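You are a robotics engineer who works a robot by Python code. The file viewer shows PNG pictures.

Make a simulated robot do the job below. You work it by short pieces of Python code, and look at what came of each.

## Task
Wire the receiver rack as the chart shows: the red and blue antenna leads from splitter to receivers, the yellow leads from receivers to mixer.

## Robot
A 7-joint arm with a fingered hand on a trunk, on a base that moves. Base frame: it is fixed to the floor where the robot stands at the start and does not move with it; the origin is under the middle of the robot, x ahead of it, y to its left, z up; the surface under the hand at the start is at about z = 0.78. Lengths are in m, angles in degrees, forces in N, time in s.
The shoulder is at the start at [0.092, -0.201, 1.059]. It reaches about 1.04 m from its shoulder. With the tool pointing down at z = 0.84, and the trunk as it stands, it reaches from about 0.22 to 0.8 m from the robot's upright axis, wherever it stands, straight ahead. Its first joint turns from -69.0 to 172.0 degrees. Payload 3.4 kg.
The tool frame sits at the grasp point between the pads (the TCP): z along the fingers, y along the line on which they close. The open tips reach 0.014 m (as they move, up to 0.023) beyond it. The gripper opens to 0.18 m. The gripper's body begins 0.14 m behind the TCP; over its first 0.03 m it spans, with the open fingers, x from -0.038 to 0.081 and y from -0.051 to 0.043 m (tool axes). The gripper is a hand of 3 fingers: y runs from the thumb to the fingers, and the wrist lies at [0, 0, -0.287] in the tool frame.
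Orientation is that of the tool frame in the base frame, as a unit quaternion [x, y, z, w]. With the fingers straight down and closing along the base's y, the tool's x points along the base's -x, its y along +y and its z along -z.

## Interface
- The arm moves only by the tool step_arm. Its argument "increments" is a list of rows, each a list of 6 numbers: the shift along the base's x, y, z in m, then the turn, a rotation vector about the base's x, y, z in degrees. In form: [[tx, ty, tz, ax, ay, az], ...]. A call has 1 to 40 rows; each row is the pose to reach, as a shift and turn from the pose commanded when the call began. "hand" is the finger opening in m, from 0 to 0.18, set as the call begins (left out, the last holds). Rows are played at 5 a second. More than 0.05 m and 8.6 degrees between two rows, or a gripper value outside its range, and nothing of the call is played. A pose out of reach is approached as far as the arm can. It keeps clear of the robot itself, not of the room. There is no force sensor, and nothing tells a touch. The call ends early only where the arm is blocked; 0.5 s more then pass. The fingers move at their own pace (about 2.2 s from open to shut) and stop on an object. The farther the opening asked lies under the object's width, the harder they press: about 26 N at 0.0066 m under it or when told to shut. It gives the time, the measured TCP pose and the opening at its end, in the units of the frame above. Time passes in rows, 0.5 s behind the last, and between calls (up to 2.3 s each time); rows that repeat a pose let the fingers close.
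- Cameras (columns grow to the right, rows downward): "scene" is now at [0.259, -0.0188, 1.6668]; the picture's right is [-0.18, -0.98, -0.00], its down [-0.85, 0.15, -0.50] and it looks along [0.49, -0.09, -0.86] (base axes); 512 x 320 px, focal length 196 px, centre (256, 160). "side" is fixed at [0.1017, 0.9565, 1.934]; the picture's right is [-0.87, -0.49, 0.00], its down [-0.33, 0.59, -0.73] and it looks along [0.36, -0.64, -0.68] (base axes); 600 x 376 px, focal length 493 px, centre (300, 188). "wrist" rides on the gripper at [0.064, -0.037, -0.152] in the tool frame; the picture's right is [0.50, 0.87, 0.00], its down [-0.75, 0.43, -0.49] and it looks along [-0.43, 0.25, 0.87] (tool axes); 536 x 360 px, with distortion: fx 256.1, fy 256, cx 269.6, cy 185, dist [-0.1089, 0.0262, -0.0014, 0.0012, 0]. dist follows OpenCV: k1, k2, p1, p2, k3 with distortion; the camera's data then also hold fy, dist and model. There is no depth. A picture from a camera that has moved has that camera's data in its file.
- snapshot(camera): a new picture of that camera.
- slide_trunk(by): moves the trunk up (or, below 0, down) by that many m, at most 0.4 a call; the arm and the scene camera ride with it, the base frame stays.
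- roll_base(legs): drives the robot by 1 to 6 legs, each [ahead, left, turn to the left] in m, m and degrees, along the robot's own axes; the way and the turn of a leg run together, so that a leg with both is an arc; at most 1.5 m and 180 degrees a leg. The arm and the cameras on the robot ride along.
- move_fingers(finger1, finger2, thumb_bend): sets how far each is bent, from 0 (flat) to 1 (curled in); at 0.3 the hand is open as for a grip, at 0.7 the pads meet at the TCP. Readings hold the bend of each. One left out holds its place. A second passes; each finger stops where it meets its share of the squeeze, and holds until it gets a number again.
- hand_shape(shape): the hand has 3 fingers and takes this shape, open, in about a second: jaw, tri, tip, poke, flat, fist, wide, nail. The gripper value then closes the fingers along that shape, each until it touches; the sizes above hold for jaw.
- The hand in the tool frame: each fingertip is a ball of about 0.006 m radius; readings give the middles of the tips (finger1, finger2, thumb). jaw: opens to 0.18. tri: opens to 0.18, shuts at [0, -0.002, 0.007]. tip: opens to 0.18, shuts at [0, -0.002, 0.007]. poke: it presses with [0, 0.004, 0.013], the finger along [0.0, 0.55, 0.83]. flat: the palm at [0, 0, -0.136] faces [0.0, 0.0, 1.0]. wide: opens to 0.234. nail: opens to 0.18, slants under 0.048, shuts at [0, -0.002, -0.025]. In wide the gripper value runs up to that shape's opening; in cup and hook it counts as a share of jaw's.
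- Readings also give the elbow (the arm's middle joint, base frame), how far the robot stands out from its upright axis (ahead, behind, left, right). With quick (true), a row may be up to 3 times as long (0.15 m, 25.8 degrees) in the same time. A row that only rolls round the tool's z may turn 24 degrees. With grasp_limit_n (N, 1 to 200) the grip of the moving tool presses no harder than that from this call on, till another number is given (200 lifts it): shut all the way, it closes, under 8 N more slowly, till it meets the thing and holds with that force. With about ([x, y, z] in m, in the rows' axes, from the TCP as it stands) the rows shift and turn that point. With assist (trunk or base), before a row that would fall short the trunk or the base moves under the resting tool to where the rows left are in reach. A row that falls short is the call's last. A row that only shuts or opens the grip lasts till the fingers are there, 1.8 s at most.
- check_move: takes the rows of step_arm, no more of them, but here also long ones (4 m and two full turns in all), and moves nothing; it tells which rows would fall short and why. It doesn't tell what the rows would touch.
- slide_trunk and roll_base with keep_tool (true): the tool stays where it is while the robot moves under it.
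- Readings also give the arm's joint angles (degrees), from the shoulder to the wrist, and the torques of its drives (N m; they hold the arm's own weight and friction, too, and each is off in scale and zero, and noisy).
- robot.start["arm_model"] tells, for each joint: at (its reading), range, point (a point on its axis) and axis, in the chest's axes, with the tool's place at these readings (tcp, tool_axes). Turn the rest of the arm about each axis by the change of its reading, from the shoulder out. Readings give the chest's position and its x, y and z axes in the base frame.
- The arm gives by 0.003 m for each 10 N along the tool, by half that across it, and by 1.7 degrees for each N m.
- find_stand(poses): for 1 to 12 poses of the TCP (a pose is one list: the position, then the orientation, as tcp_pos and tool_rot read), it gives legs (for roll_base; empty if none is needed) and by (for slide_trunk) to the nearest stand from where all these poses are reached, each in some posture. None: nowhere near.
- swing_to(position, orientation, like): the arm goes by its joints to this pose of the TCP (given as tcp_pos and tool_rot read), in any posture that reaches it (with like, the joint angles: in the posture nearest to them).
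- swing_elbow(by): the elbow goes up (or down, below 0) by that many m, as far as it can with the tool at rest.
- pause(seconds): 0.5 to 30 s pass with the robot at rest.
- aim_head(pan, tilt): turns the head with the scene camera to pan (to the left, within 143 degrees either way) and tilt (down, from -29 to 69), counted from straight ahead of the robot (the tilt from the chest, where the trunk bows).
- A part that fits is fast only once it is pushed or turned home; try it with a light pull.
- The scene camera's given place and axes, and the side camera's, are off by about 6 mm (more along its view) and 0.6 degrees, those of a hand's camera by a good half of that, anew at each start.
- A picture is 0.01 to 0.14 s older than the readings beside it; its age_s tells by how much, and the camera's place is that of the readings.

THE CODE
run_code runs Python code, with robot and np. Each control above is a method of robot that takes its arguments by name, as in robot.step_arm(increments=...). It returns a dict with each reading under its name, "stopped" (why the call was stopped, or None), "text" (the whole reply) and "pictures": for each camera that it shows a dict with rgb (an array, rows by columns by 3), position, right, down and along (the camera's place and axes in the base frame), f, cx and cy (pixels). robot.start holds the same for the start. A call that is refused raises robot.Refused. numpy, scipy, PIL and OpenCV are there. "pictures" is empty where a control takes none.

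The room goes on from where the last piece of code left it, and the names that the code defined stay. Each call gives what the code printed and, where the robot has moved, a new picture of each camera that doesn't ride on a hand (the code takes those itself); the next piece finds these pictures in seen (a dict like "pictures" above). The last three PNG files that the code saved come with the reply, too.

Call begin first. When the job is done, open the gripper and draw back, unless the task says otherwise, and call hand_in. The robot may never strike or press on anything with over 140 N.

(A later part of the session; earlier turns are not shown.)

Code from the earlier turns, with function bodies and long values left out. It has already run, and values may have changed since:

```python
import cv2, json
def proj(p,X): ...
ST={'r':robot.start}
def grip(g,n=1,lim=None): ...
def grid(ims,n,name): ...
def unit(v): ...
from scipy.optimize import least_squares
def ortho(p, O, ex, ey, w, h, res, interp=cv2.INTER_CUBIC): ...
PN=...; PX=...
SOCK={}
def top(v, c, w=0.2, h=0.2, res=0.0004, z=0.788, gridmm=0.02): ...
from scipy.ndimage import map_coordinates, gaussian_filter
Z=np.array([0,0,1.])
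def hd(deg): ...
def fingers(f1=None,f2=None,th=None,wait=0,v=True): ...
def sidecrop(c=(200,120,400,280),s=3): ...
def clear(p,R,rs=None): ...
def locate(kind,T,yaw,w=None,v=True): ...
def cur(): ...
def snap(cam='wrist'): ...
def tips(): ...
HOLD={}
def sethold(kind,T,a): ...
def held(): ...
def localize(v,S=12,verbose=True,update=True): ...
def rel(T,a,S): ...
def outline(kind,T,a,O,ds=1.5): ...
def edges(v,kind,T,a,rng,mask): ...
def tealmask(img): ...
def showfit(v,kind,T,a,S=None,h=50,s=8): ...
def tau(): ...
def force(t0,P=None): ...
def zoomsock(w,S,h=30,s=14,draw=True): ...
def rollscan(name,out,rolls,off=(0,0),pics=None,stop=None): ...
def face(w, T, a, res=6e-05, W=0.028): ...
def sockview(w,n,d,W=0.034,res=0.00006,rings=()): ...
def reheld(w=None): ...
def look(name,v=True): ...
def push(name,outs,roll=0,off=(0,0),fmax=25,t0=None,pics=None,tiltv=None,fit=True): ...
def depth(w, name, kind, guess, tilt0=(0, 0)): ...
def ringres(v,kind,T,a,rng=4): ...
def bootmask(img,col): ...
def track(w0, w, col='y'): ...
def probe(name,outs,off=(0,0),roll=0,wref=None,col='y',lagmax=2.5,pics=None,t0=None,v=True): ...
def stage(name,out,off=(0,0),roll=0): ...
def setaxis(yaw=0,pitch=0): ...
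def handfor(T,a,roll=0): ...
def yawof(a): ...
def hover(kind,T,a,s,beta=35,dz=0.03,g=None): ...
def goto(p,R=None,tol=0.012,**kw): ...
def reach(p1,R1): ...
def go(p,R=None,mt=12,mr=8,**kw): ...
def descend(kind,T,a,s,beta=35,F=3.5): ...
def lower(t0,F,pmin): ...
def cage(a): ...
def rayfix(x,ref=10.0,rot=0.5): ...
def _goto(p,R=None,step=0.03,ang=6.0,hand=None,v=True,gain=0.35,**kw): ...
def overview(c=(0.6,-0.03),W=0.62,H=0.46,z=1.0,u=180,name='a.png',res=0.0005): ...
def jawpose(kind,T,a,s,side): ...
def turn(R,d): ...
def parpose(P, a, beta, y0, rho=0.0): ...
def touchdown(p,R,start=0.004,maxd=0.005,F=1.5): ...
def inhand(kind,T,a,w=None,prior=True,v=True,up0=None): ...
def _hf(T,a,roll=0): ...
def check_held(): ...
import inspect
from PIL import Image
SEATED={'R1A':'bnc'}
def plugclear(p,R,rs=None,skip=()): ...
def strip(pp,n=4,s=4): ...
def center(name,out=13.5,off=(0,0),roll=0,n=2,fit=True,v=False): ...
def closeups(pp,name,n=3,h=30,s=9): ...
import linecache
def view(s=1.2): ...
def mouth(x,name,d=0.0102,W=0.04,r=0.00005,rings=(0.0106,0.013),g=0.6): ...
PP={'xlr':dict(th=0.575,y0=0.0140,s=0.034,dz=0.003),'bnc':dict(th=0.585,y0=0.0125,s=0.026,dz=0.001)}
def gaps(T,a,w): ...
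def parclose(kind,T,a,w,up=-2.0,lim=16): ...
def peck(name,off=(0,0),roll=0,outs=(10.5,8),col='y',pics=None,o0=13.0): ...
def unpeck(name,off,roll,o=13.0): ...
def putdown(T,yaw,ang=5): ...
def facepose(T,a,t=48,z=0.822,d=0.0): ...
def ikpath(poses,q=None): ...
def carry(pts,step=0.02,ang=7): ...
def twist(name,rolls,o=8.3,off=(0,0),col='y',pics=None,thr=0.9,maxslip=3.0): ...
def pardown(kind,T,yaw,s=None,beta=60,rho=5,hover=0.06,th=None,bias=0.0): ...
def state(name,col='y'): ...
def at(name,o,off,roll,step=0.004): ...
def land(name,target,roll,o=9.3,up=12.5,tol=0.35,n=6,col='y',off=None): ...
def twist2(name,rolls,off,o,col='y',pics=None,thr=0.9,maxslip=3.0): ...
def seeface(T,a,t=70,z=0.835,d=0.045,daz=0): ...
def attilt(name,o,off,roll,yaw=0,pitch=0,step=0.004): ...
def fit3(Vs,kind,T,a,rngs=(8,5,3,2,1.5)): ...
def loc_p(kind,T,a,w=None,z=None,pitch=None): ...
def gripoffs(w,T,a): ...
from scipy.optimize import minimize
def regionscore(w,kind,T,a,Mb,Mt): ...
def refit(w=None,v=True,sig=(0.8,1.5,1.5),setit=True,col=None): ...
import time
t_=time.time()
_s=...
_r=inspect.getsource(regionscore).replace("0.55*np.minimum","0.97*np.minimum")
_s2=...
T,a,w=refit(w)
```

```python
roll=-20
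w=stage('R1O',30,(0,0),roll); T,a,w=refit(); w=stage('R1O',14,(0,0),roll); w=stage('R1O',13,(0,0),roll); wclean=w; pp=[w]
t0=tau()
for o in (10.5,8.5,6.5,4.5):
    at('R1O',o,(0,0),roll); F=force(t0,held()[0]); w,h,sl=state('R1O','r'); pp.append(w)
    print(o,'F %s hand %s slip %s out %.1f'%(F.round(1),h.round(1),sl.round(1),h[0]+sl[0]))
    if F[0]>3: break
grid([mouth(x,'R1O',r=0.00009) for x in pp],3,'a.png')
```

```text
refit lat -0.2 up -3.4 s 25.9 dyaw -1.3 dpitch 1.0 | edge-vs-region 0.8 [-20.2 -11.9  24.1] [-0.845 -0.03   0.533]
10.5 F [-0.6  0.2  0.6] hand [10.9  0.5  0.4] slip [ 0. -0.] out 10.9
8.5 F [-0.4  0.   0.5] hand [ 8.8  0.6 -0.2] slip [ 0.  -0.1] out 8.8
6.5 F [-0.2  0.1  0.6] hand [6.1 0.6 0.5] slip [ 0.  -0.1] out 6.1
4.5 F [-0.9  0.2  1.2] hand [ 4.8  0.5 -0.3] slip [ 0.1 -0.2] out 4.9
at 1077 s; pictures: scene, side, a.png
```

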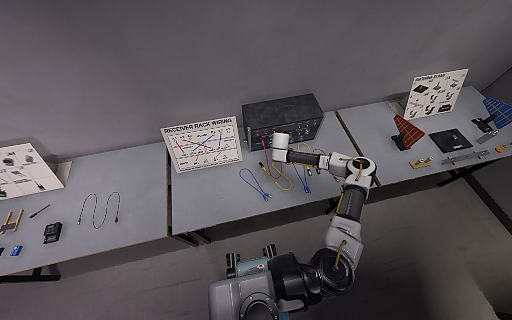

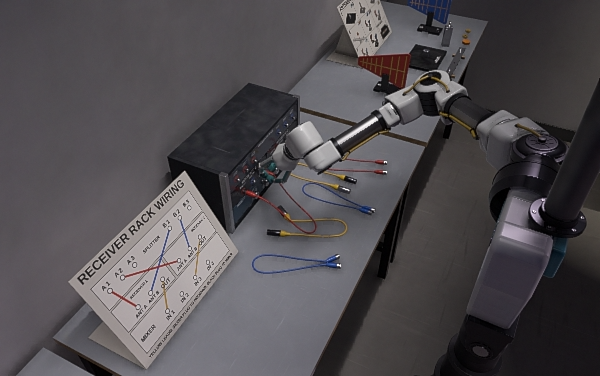

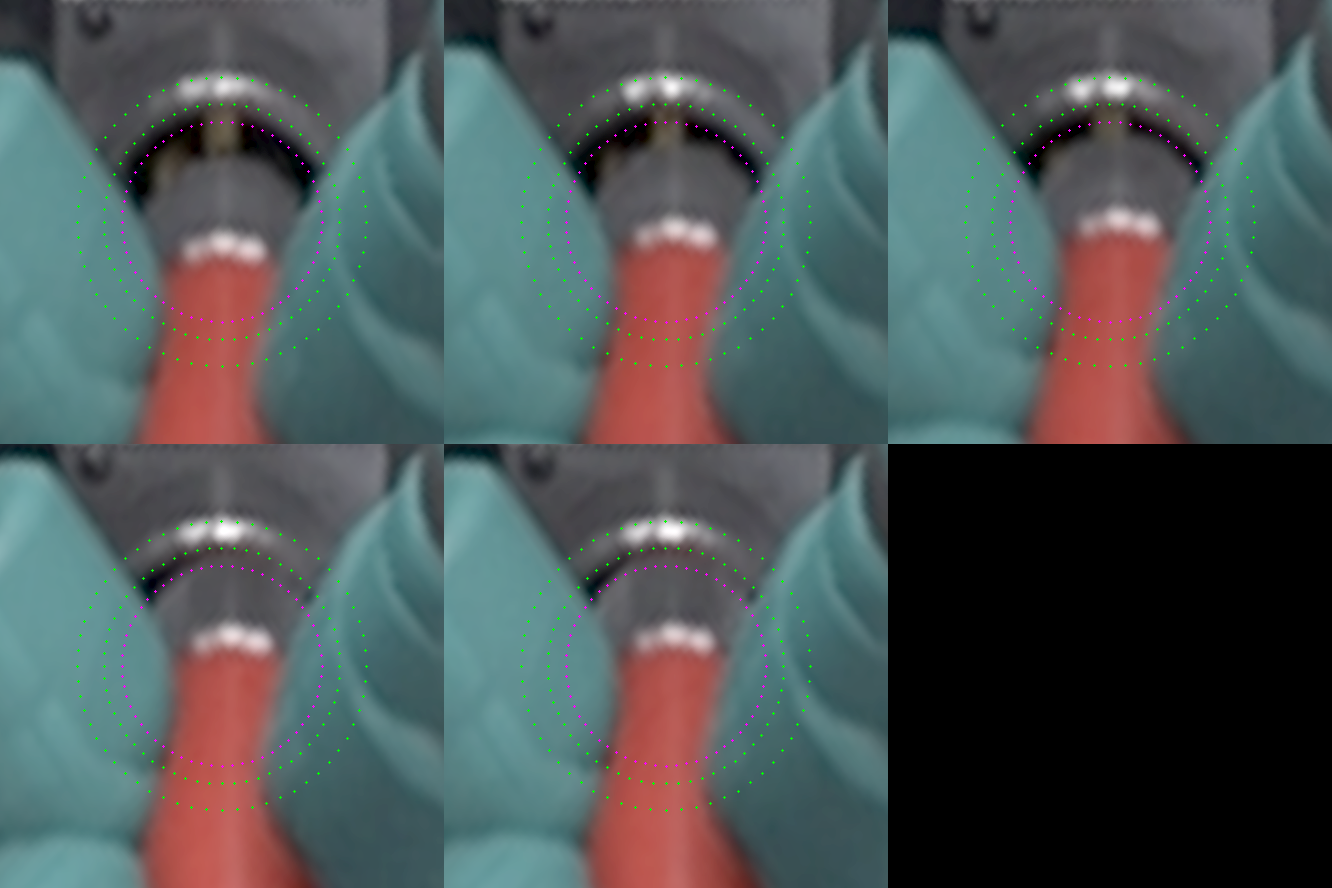

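```python
def ringpos(w):
    # centroid of the bright rim of the ring, in the plane of the mouth
    im=ortho(w,SOCK['R1O']-PN*0.0102,PX,-Z,0.024,0.016,0.0001).astype(float); g=im.min(2); g=np.maximum(g-g.max()*0.55,0)
    yy,xx=np.mgrid[:g.shape[0],:g.shape[1]]; return np.array([(g*xx).sum()/g.sum()-g.shape[1]/2,-((g*yy).sum()/g.sum()-g.shape[0]/2)])*0.1
pp=[]
for ax,sg in ((0,1),(0,-1),(1,1),(1,-1)):
    at('R1O',6.5,(-0.5,0),roll); t0=tau(); w,h0,sl0=state('R1O','r')
    for d in (1,1.8,2.6,3.4,4.2):
        off=np.array([-0.5,0]); off[ax]+=sg*d
        at('R1O',6.5,off,roll); F=force(t0,held()[0]); w,h,sl=state('R1O','r')
        print(off.round(1),'F %s hand %s slip %s ring %s'%(F.round(1),h.round(1),(sl-sl0).round(1),ringpos(w).round(1)))
        if sg*F[1+ax]>1.8 or np.abs(sl-sl0).max()>0.9: break
    pp.append(w); print()
at('R1O',6.5,(-0.5,0),roll); at('R1O',14,(-0.5,0),roll)
grid([mouth(x,'R1O',r=0.00008) for x in pp],4,'a.png'); print(tips())
```

```text
[0.5 0. ] F [-0.4  0.1  0.4] hand [ 6.4  0.8 -0.1] slip [-0.   0.1] ring [1.9 1.8]
[1.3 0. ] F [-1.  -0.2  0.9] hand [6.3 1.4 0.2] slip [0. 0.] ring [2.  2.2]
[2.1 0. ] F [ 0.4  0.9 -0.2] hand [6.5 2.5 0.2] slip [0.6 0. ] ring [1.5 2.2]
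[2.9 0. ] F [ 0.7  1.4 -0.3] hand [6.9 3.7 0. ] slip [ 3.6 -1. ] ring [1.5 1.7]

[-1.5  0. ] F [-0.1 -0.   0.2] hand [6.7 0.1 0.1] slip [ 0. -0.] ring [0.4 1.7]
[-2.3  0. ] F [ 0.8  0.1 -0.6] hand [ 6.8 -1.5  0.1] slip [ 0.1 -0.1] ring [-1.1  1.6]
[-3.1  0. ] F [-0.3 -0.1  0.2] hand [ 6.6 -2.2  0.1] slip [-0.5 -0.3] ring [-1.4  1.7]
[-3.9  0. ] F [-0.1 -0.2  0.1] hand [ 6.4 -2.4  0.4] slip [0. 0.] ring [-1.1  1.8]
[-4.7  0. ] F [-1.8 -1.1  1.1] hand [ 6.6 -3.3  0.2] slip [-0.6 -0.1] ring [-1.1  1.5]

[-0.5  1. ] F [-0.6  0.1  1. ] hand [ 6.9 -0.1 -0.1] slip [ 0. -0.] ring [1.8 0.9]
[-0.5  1.8] F [-2.  -0.2  1.9] hand [ 6.4 -0.3  1.2] slip [0. 0.] ring [1.7 2.4]

[-0.5 -1. ] F [ 0.9 -0.  -1.1] hand [ 6.3  0.4 -0.3] slip [ 0.  -0.1] ring [1.8 1.4]
[-0.5 -1.8] F [-0.6 -0.3  0.2] hand [ 6.1  0.1 -2.1] slip [-18.2   1.8] ring [-3.5  1.7]

[[2.3, 3.2, 8.0], [-3.8, 1.7, 8.1], [0.2, -4.3, 6.7]]
at 1089 s; pictures: scene, side, a.png
```

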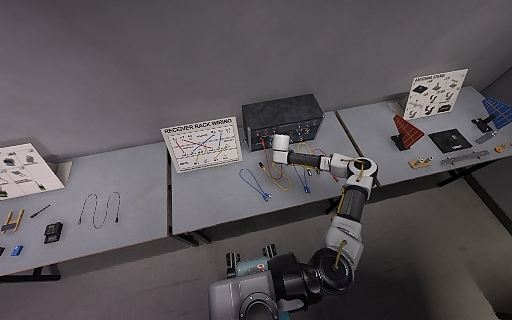

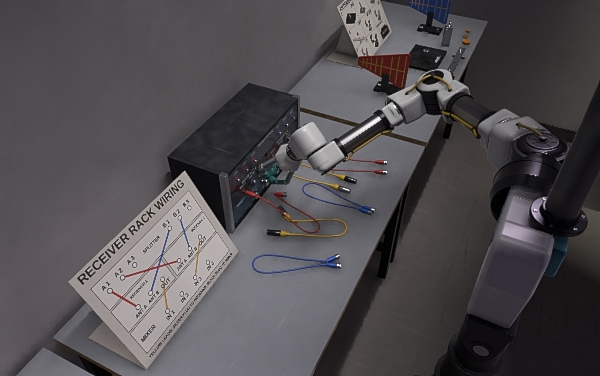

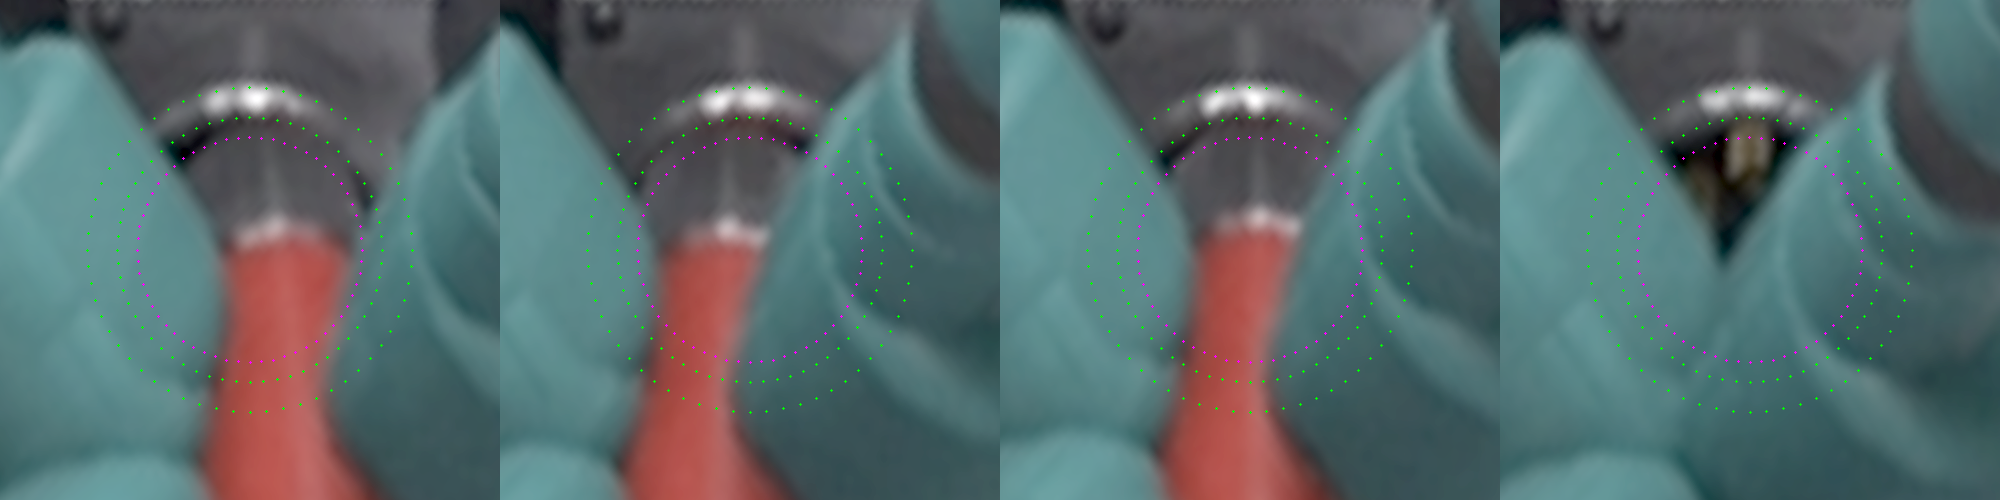

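```python
p,R=cur(); goto(p-PN*0.03,R,step=0.01,v=False); fingers(0.68,0.68,0.6)
p,R=cur(); goto(p-PN*0.05+Z*0.05,R,step=0.015,v=False)
w=overview((0.62,0.02),0.5,0.4,0.99)
```

```text
bend [0.68, 0.68, 0.6] tips mm [[9.7, 5.5, 7.1], [-9.0, 5.6, 8.2], [-0.9, -28.6, 6.4]] gap 0.0199
at 1098 s; pictures: scene, side, a.png
```

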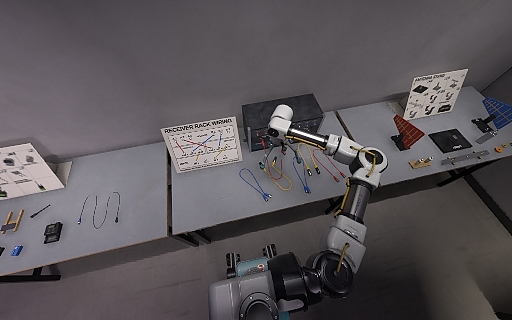

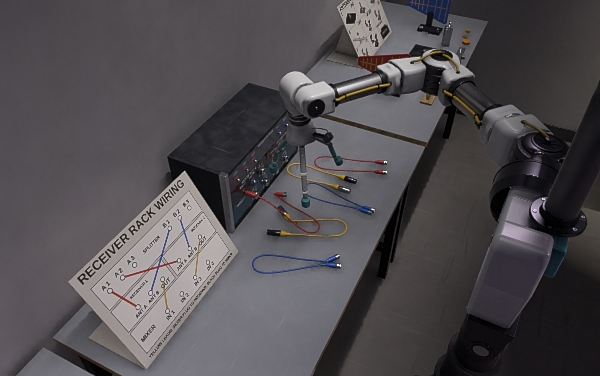

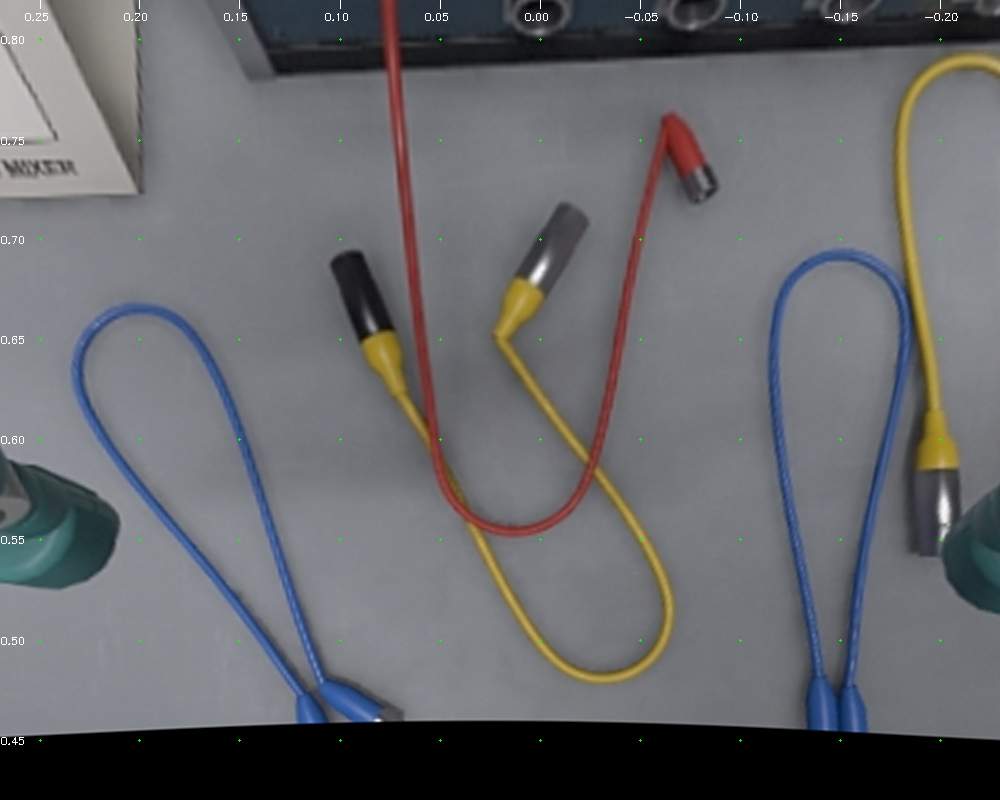

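```python
T,a,w=locate('bnc',(0.721,-0.082),-157,w)
fingers(0.705,0.705,0.595,wait=1.0); tt=np.array(ST['r']['fingertips']); y0=-(tt[:2,1].mean()+tt[2,1])/2
p,R=parpose(T-a*0.014,-a,65,y0,5); go(p+Z*0.08,R,v=False); go(p+Z*0.03,R,v=False,step=0.012)
T,a,w=locate('bnc',T,yawof(a))
Image.fromarray(showfit(w,'bnc',T,a,None,60,6)).save('b.png')
```

```text
bnc tip [ 0.7226 -0.0827  0.7875] yaw -154.1 e 0.09
bend [0.7, 0.7, 0.59] tips mm [[7.6, 4.1, 7.2], [-6.3, 2.7, 8.2], [-0.1, -30.9, 6.6]] gap 0.0204 
bnc tip [ 0.7222 -0.0823  0.7875] yaw -153.9 e 0.19
at 1105 s; pictures: scene, side, b.png
```

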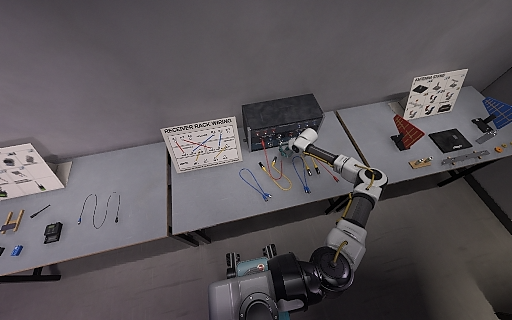

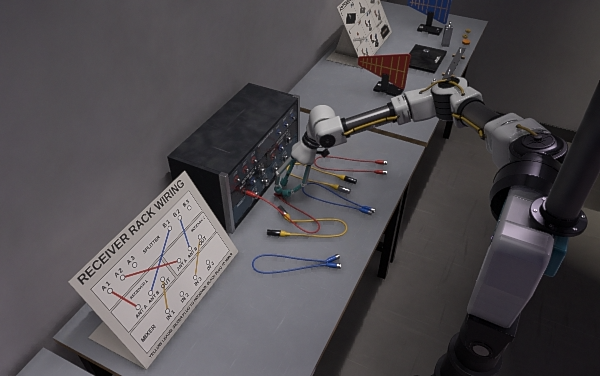

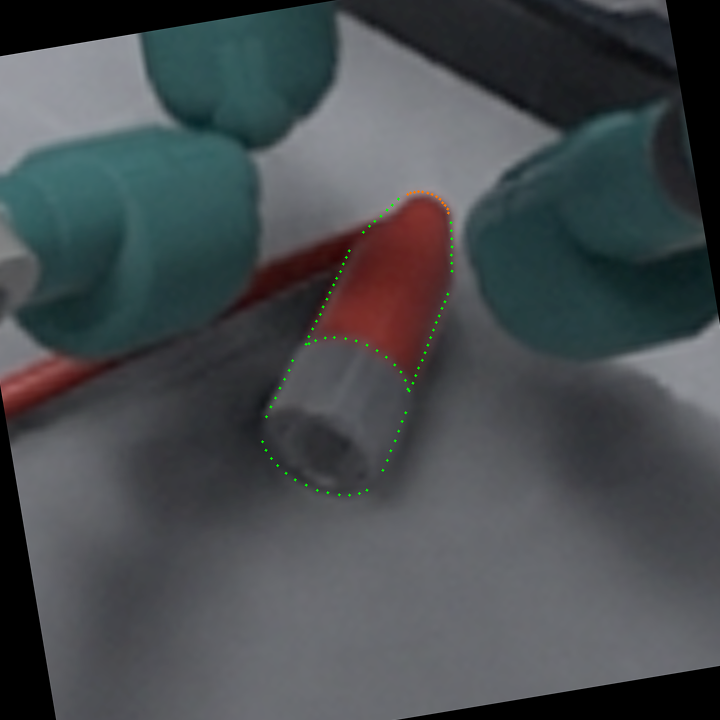

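```python
p,R=parpose(T-a*0.013+Z*0.0015,-a,65,0.012,5)
pd=touchdown(p,R,start=0.007,maxd=0.002,F=2.0)
T,a,w=locate('bnc',T,yawof(a)); gaps(T,a,w); a1=showfit(w,'bnc',T,a,None,60,5)
grip(0.0,5,lim=12); print(tips())
T,a,w=locate('bnc',T,yawof(a)); sethold('bnc',T,a); HOLD['u']=cur()[1].inv().apply(Z)
p,R=cur(); goto(p+Z*0.02-PN*0.01,R,step=0.006,v=False); w=snap(); print(tips())
grid([a1,showfit(w,'bnc',*held(),None,60,5)],2,'b.png')
```

```text
touch at dz 0.0 F -2.3 [False False False] [[6.2, 4.0, 7.7], [-5.3, 2.9, 7.2], [-0.1, -30.9, 6.6]]
bnc tip [ 0.7226 -0.0837  0.7875] yaw -154.3 e 0.24
tips rel. plug (s,right,up): [[7.8, 17.7, -0.3], [18.1, 16.2, 4.8], [13.3, -17.4, 0.3]]
[[3.2, 0.4, 7.3], [-2.6, -0.3, 7.7], [-1.2, -22.1, 6.5]]
bnc tip [ 0.7236 -0.0827  0.7875] yaw -149.6 e 0.42
[[3.5, 0.8, 8.3], [-2.6, -0.3, 7.7], [-1.2, -22.1, 6.5]]
at 1112 s; pictures: scene, side, b.png
```

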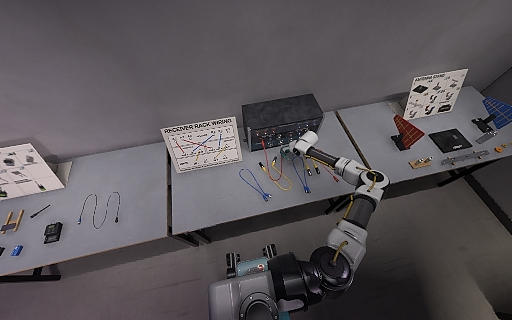

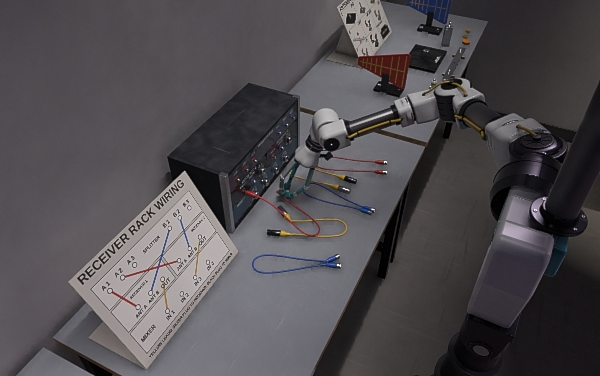

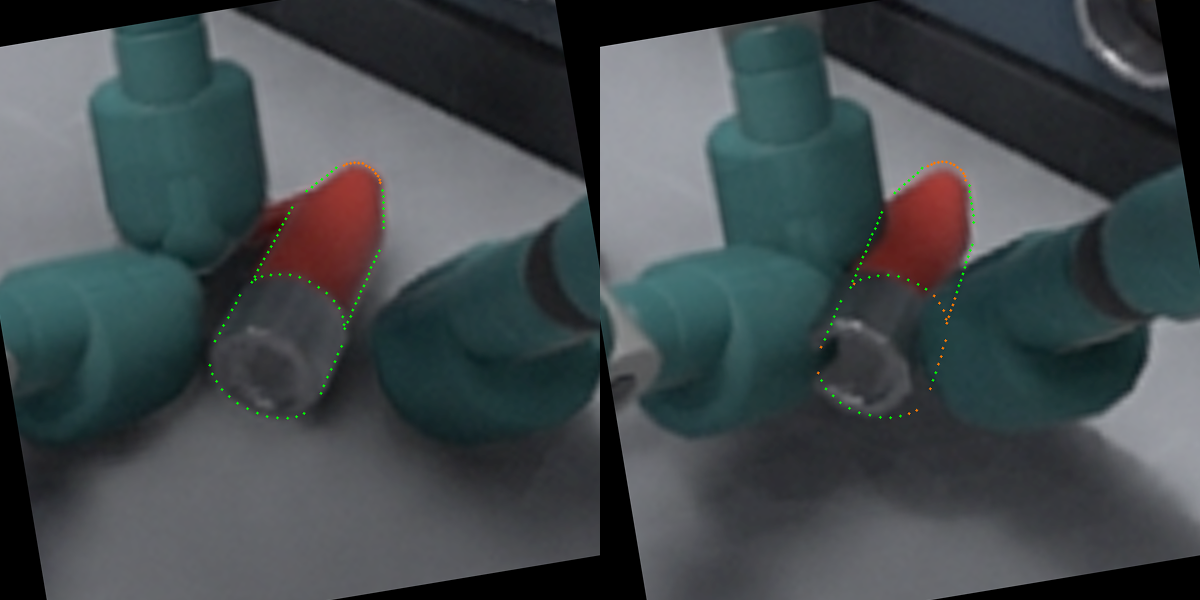

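```python
ims=[]
for Tt,y in [((0.66,-0.07,0.88),-150),((0.56,-0.03,0.90),-165),((0.51,0.10,0.90),160),((0.53,0.24,0.87),120),((0.56,0.31,0.82),95)]:
    go(*handfor(np.array(Tt),hd(y)),step=0.025,ang=7,v=False); ims.append(sidecrop((215,150,395,320),2.5))
grid(ims,3,'a.png'); print(tips(),ST['r']['joint angles']); Image.fromarray(view(1.3)).save('b.png')
```

```text
[[3.1, 0.7, 6.9], [-2.6, -0.3, 7.7], [-1.2, -22.1, 6.5]] [74.4, -2.1, -101.2, 78.3, 68.1, -101.1, 84.5]
at 1121 s; pictures: scene, side, a.png, b.png
```

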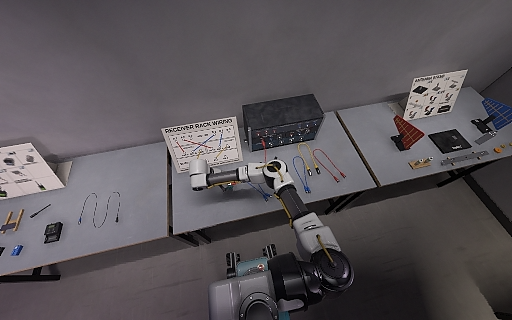

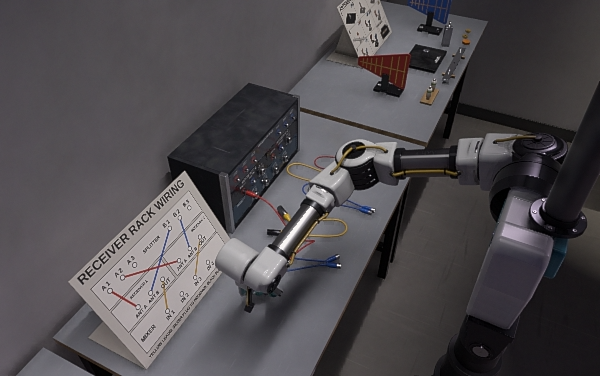

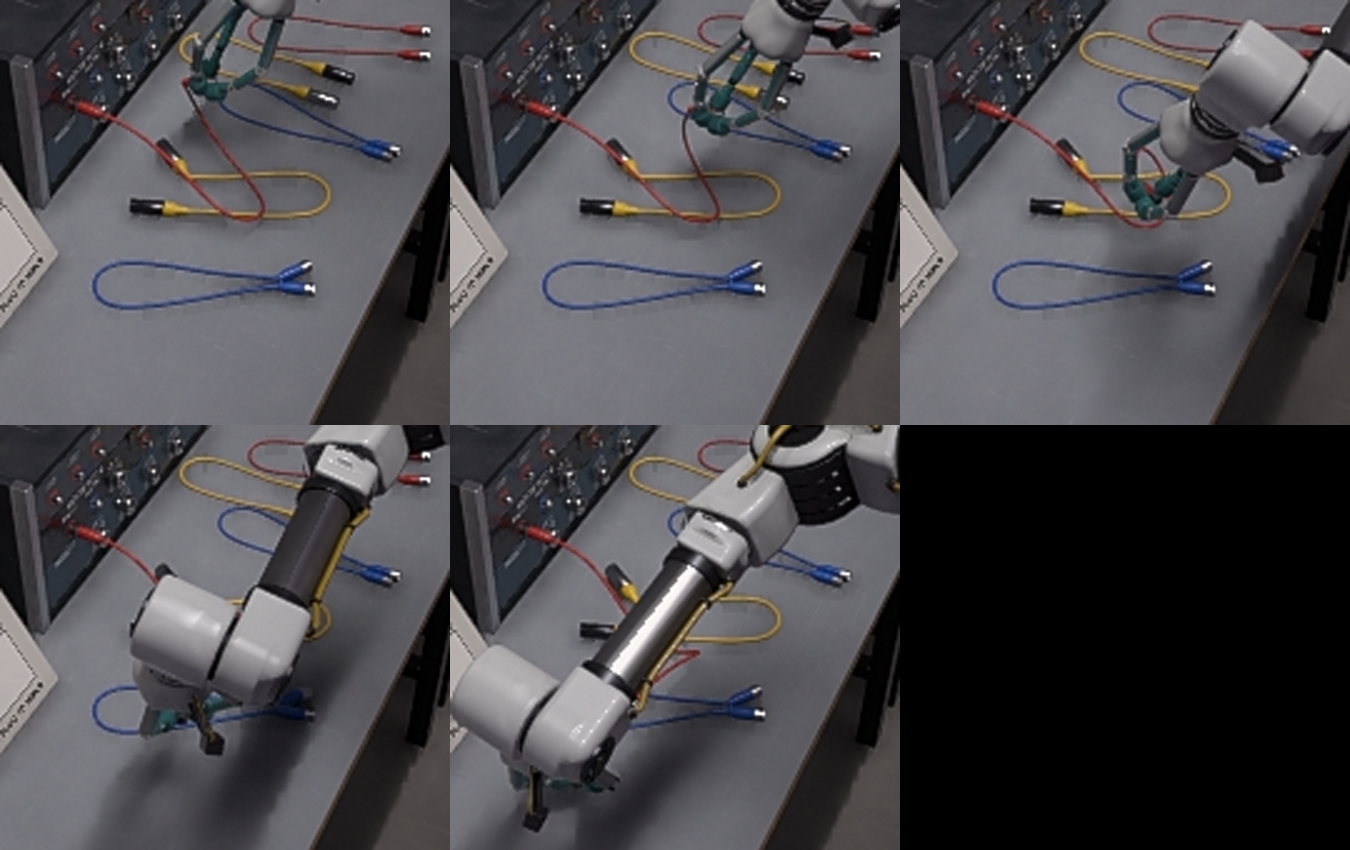

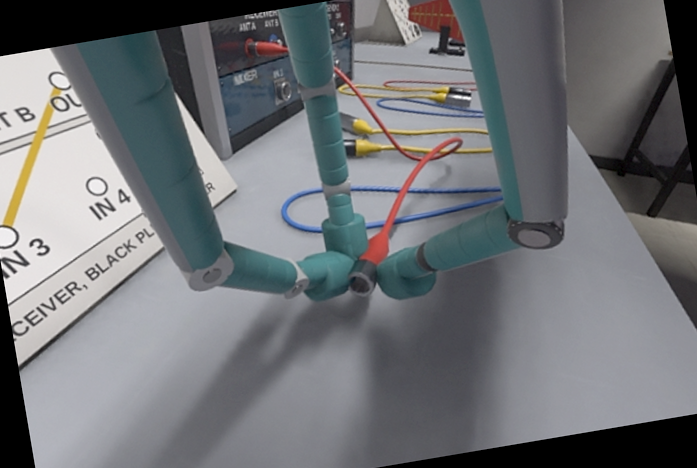

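```python
putdown((0.56,0.31),95)
p,R=cur(); goto(p+Z*0.05,R,step=0.015,v=False)
P0=np.array([0.56,0.27,0.89])
for y,b in ((-30,75),(30,75),(80,65)):
    go(*parpose(P0,hd(y),b,0.013,5),v=False)
w=snap(); Image.fromarray(top(w,(0.56,0.25),0.3,0.24,0.0003)).save('a.png')
```

```text
bend [0.69, 0.68, 0.57] tips mm [[8.7, 5.5, 7.1], [-8.8, 6.0, 7.6], [0.0, -33.1, 6.0]] gap 0.0239
at 1135 s; pictures: scene, side, a.png
```

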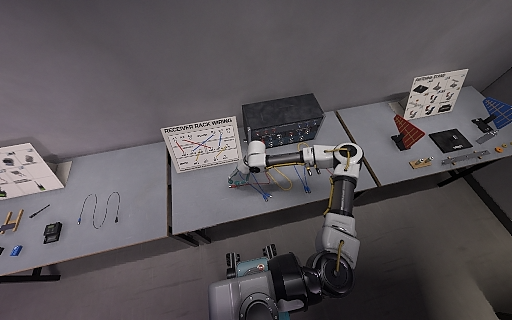

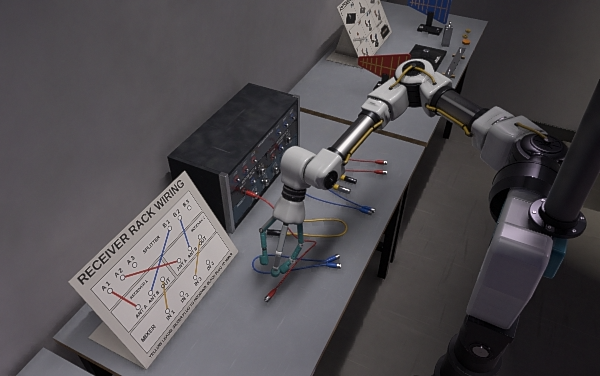

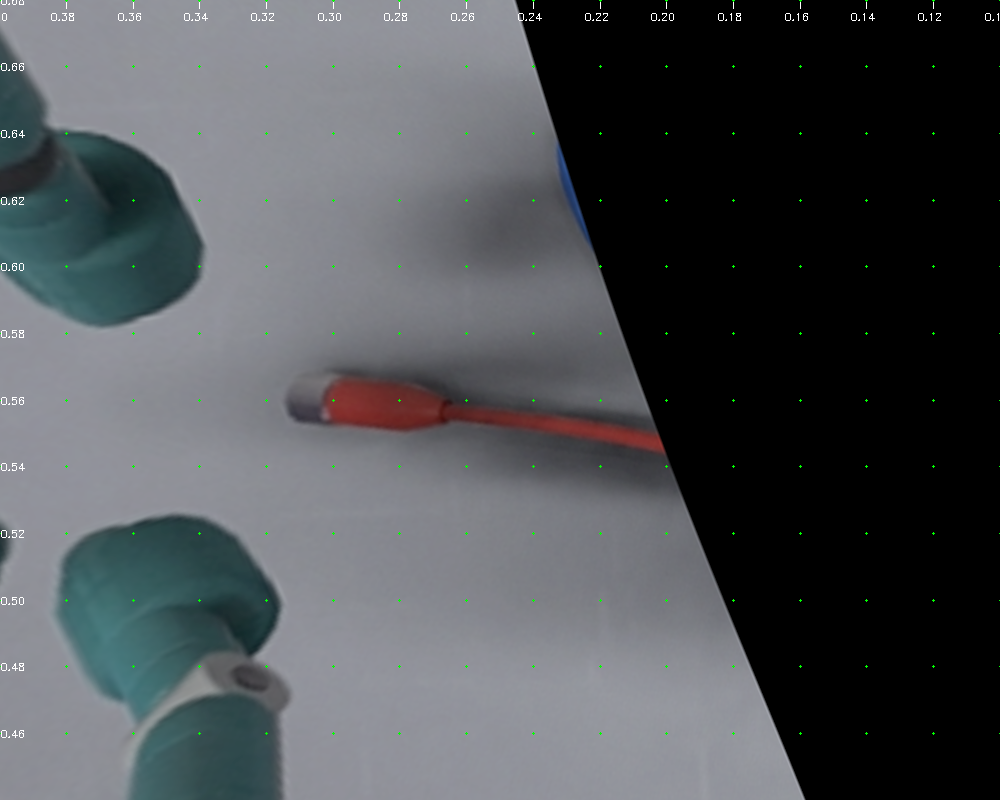

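```python
PP['bnc'].update(dz=0.0005,y0=0.0125,s=0.024)
T,a,w=pardown('bnc',(0.561,0.309),86,beta=62,rho=3)
T,a,w=parclose('bnc',T,a,w,up=-1.2,lim=16); HOLD['col']='r'
T,a,w=refit(w); wclean=w
Image.fromarray(showfit(w,'bnc',T,a,None,50,7)).save('b.png')
```

```text
bend [0.7, 0.7, 0.58] tips mm [[5.9, 2.7, 7.2], [-6.0, 3.6, 8.5], [0.2, -33.2, 6.9]] gap 0.0222 
bnc tip [0.5607 0.3095 0.7875] yaw 83.5 e 0.30
bnc tip [0.5608 0.3097 0.7875] yaw 84.1 e 0.35
touch at dz -2.0 F -3.4 [ True False  True] [[5.3, 2.2, 7.6], [-6.0, 3.6, 8.5], [-0.3, -33.3, 8.6]]
bnc tip [0.5607 0.3077 0.7875] yaw 83.7 e 0.30
tips rel. plug (s,right,up): [[26.4, -15.7, -2.2], [16.1, -16.9, 2.4], [20.8, 19.8, -2.3]]
tips rel. plug (s,right,up): [[26.4, -15.7, -2.2], [16.1, -16.9, 2.4], [20.8, 19.8, -2.3]]
shift right 2.9 up 2.3
bnc tip [0.5607 0.3099 0.7875] yaw 83.6 e 0.32
tips rel. plug (s,right,up): [[30.3, -12.7, 0.9], [18.5, -14.3, 4.8], [24.4, 23.5, 2.6]]
[[3.7, 0.9, 7.5], [-3.5, 0.8, 9.3], [0.5, -20.0, 5.7]]
bnc tip [0.5589 0.3105 0.7875] yaw 82.3 e 0.30
moved right -2.6
tips rel. plug (s,right,up): [[28.1, -9.2, 1.0], [20.9, -9.2, 2.7], [25.4, 11.8, 2.9]]
plug tip [0.5596 0.3085 0.8015] yaw 82.1 pitch -3.8 | grip s 23.5 lat -1.1 up -1.7 e 0.29
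hold table [-20.6  -9.2  20.9] [-0.884 -0.032  0.467]
hold fit   [-18.8  -9.6  20.9] [-0.852 -0.04   0.523] [[3.7, 0.9, 7.5], [-3.5, 0.8, 9.3], [0.5, -20.0, 5.7]]
refit lat -1.1 up -1.7 s 23.5 dyaw -0.0 dpitch 0.0 | edge-vs-region 0.8 [-18.8  -9.5  20.9] [-0.852 -0.04   0.523]
at 1149 s; pictures: scene, side, b.png
```

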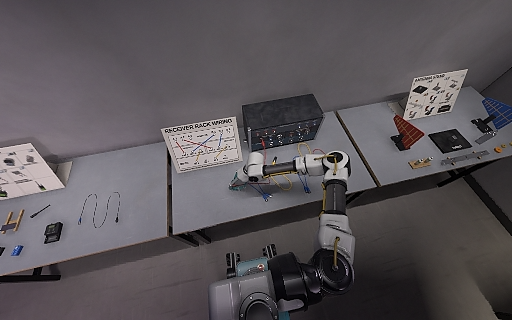

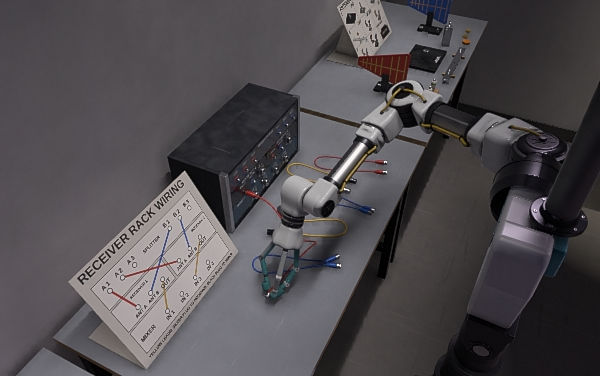

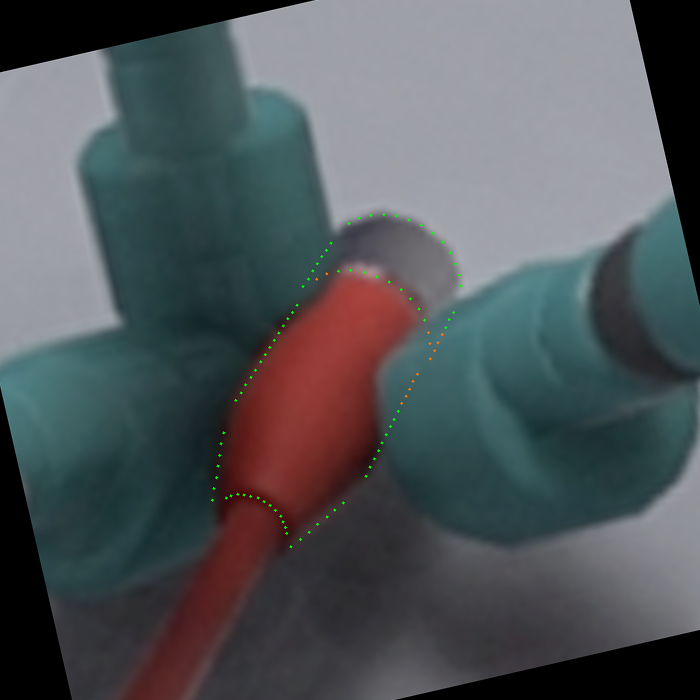

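```python
carry([((0.55,0.25,0.87),80),((0.56,0.19,0.93),50),((0.61,0.13,0.96),20),((0.68,0.09,0.963),2.6)])
T,a,w=refit()
w=stage('A1',28); T,a,w=refit(w); w=stage('A1',15); T,a,w=refit(w); print(rel(T,a,SOCK['A1']))
w=center('A1',13.5,fit=False); wclean=w; T,a=held(); print(rel(T,a,SOCK['A1']),plugclear(*handfor(SOCK['A1'],PN)),clear(*handfor(SOCK['A1']+PN*0.002,PN)))
grid([showfit(w,'bnc',T,a,SOCK['A1'],50,7),cv2.resize(sidecrop((215,130,385,300),4),(700,700))],2,'a.png')
```

```text
refit lat -1.1 up -1.6 s 23.1 dyaw -0.4 dpitch 2.4 | edge-vs-region 0.7 [-19.   -9.4  19.8] [-0.873 -0.031  0.487]
refit lat -1.0 up -1.4 s 22.7 dyaw 0.5 dpitch 0.1 | edge-vs-region 0.9 [-18.9  -9.6  19.4] [-0.874 -0.04   0.485]
refit lat -1.0 up -1.5 s 22.6 dyaw -0.3 dpitch -0.8 | edge-vs-region 1.4 [-18.5  -9.5  19.6] [-0.867 -0.035  0.497]
out 15.1 right 0.2 up -0.4 | yaw 0.3 pitch -0.7
out 13.4 right -1.1 up -0.5 | yaw 0.3 pitch -0.3 {'R1A': (np.float64(61.8), 23)} {'table': (np.float64(173.5), 1), 'rack': (np.float64(1.6), 13), 'chart': np.float64(107.8)}
at 1160 s; pictures: scene, side, a.png
```

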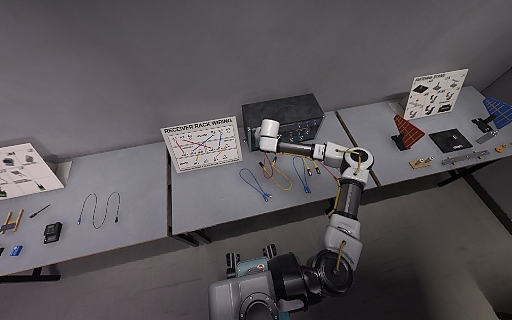

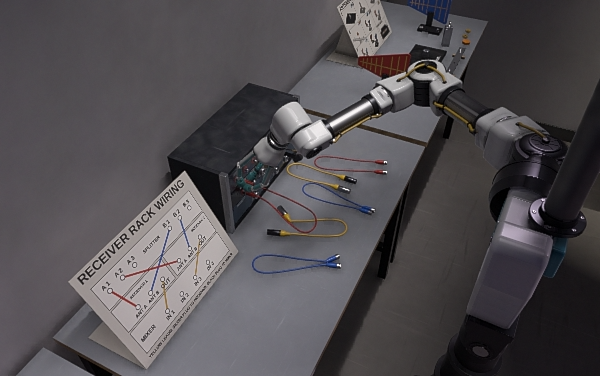

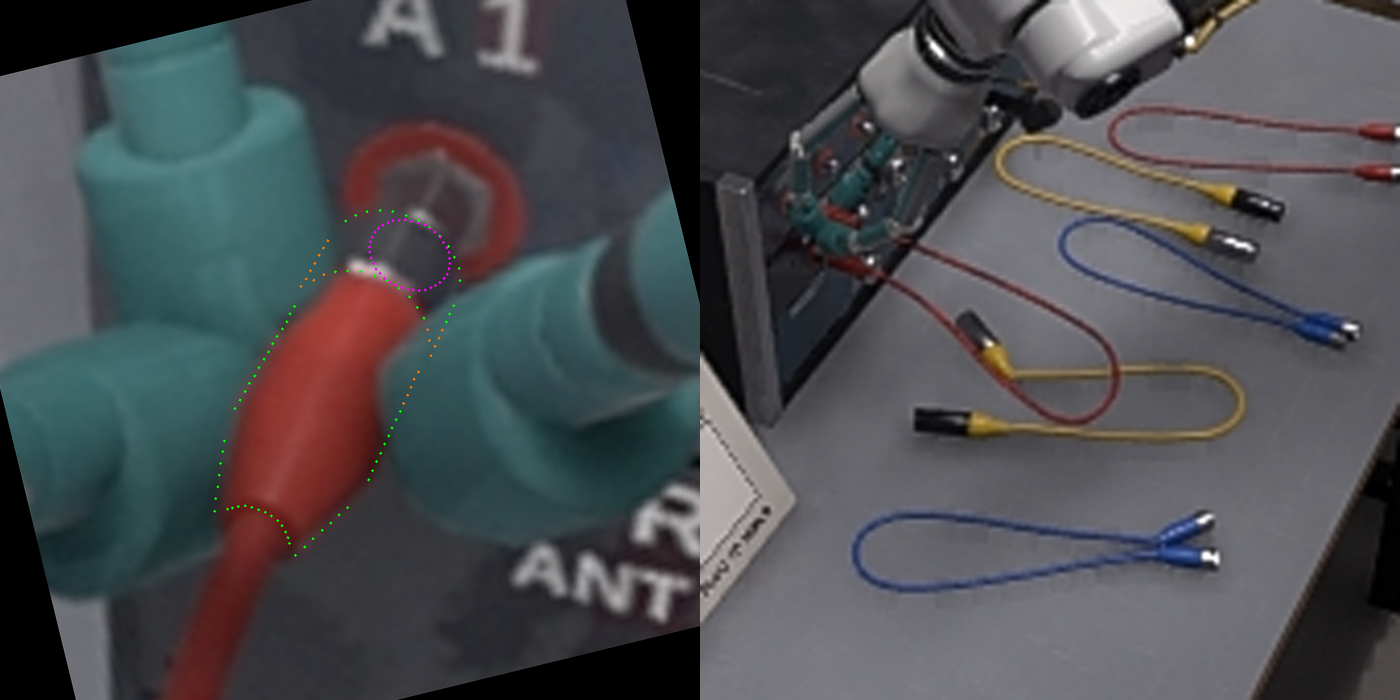

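```python
def push(name,off,roll,outs,t0,col,pics=None,Fmax=18,maxslip=3.2,stop=None):
    log=[]
    for o in outs:
        at(name,o,off,roll); F=force(t0,held()[0]); w,h,sl=state(name,col); out=h[0]+sl[0]; log.append((o,out,F[0]))
        print('cmd %.1f F %s hand %s slip %s out %.1f'%(o,F.round(1),h.round(1),sl.round(1),out))
        if pics is not None: pics.append(w)
        if F[0]>Fmax or not np.abs(sl).max()<maxslip or (stop and stop(o,out,F[0])): break
    return log
off,w,h,sl,ok=land('A1',np.array([0.0,0.0]),0,o=10.5,up=13,tol=0.55,n=4,col='r'); t0=tau(); pp=[]
log=push('A1',off,0,[7.5,4.5],t0,'r',pp)
if log[-1][1]<8.3: log=push('A1',off,0,[1,-2,-4.5,-7,-9],t0,'r',pp,Fmax=15)
strip(pp); print(tips())
```

```text
land off [0. 0.] hand [10.9  0.5  0.8] slip [ 0. -0.]
land off [-0.3 -0.6] hand [10.7 -0.2 -0.3] slip [ 0. -0.]
cmd 7.5 F [0.8 0.5 1. ] hand [ 8.2  0.2 -0. ] slip [ 0.1 -0.3] out 8.3
cmd 4.5 F [4.1 0.1 0.2] hand [ 6.1 -0.  -0.1] slip [ 0.6 -0.2] out 6.7
cmd 1.0 F [ 6.2 -0.5  0.8] hand [ 4.2 -0.3  0.1] slip [ 0.6 -0.2] out 4.8
cmd -2.0 F [ 9.4 -0.2  0.5] hand [ 2.9 -0.2 -0.3] slip [ 0.9 -0.7] out 3.8
cmd -4.5 F [ 9.5 -0.6 -0.2] hand [-0.6  0.1 -0.2] slip [ 1.6 -1.1] out 1.0
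cmd -7.0 F [10.5 -0.4  0.5] hand [-2.2 -0.  -0.3] slip [ 1.6 -1. ] out -0.6
cmd -9.0 F [14.3  0.2  0.2] hand [-2.8 -0.1 -0.3] slip [ 2.8 -0.8] out -0.1
[[5.9, 0.9, 8.3], [-0.8, 1.0, 7.1], [0.5, -20.0, 5.7]]
at 1166 s; pictures: scene, side, a.png
```

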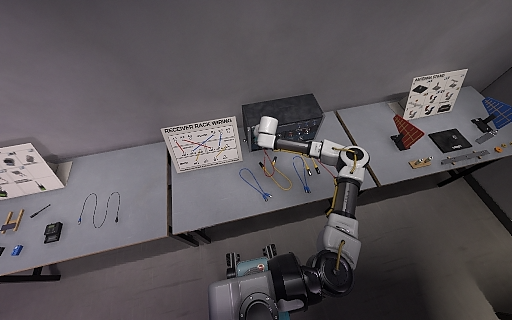

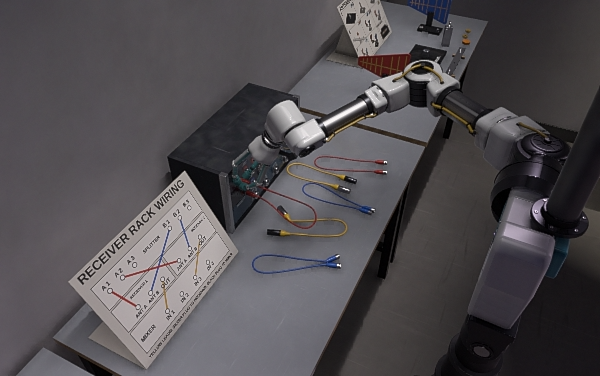

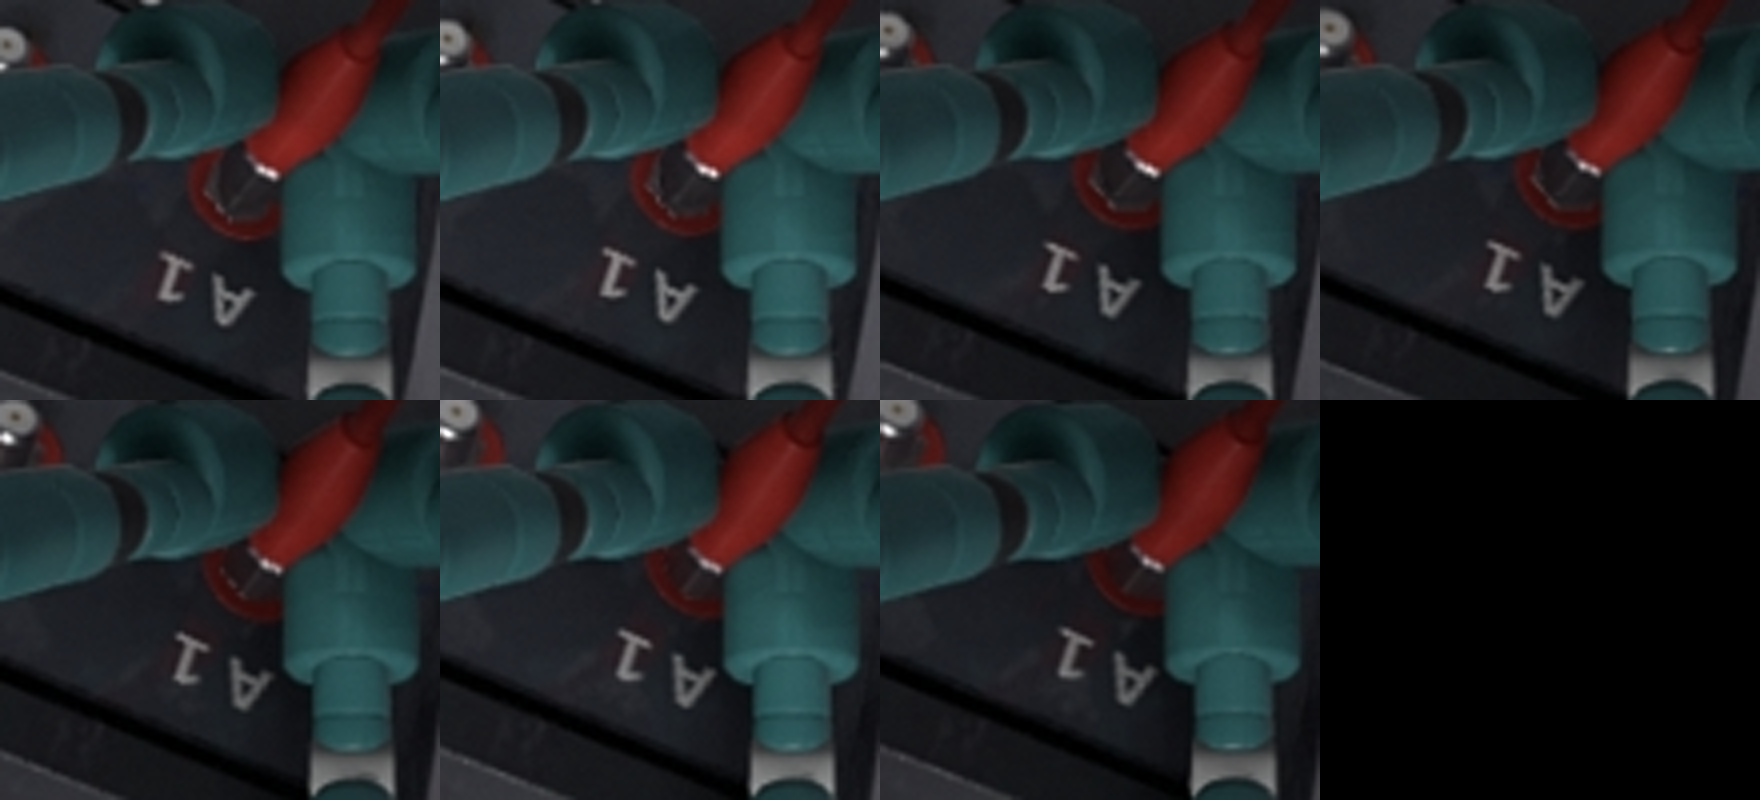

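```python
log=push('A1',off,0,[-3,0.5,-2],t0,'r',maxslip=5)
def release(name,kind,back=0.03):
    fingers(0.68,0.68,0.56 if kind=='bnc' else 0.54,wait=0.5)
    p,R=cur(); goto(p-R.apply([0,0,1])*back,R,step=0.006,v=False)
    w=localize(snap(),verbose=False); T,a,s=depth(w,name,kind,-1 if kind=='bnc' else -3); print(name,s); SEATED[name]=kind
    Image.fromarray(showfit(w,kind,T,a,SOCK[name],45,8)).save('b.png'); return w
w=release('A1','bnc')
```

```text
cmd -3.0 F [5.1 0.4 0.7] hand [-1.8 -0.1 -0.2] slip [ 2.6 -0.6] out 0.8
cmd 0.5 F [-2.   0.6  2.7] hand [-1.  -0.1  0. ] slip [ 1.  -0.6] out -0.0
cmd -2.0 F [1.4 0.8 1.5] hand [-1.3 -0.1 -0. ] slip [ 2.1 -0.7] out 0.8
bend [0.68, 0.68, 0.56] tips mm [[9.2, 5.0, 6.8], [-9.6, 4.9, 7.7], [0.2, -37.0, 6.9]] gap 0.0276 
A1 depth-fit out -3.2 yaw 0.2 pitch 7.5 e 0.28
at 1172 s; pictures: scene, side, b.png
```

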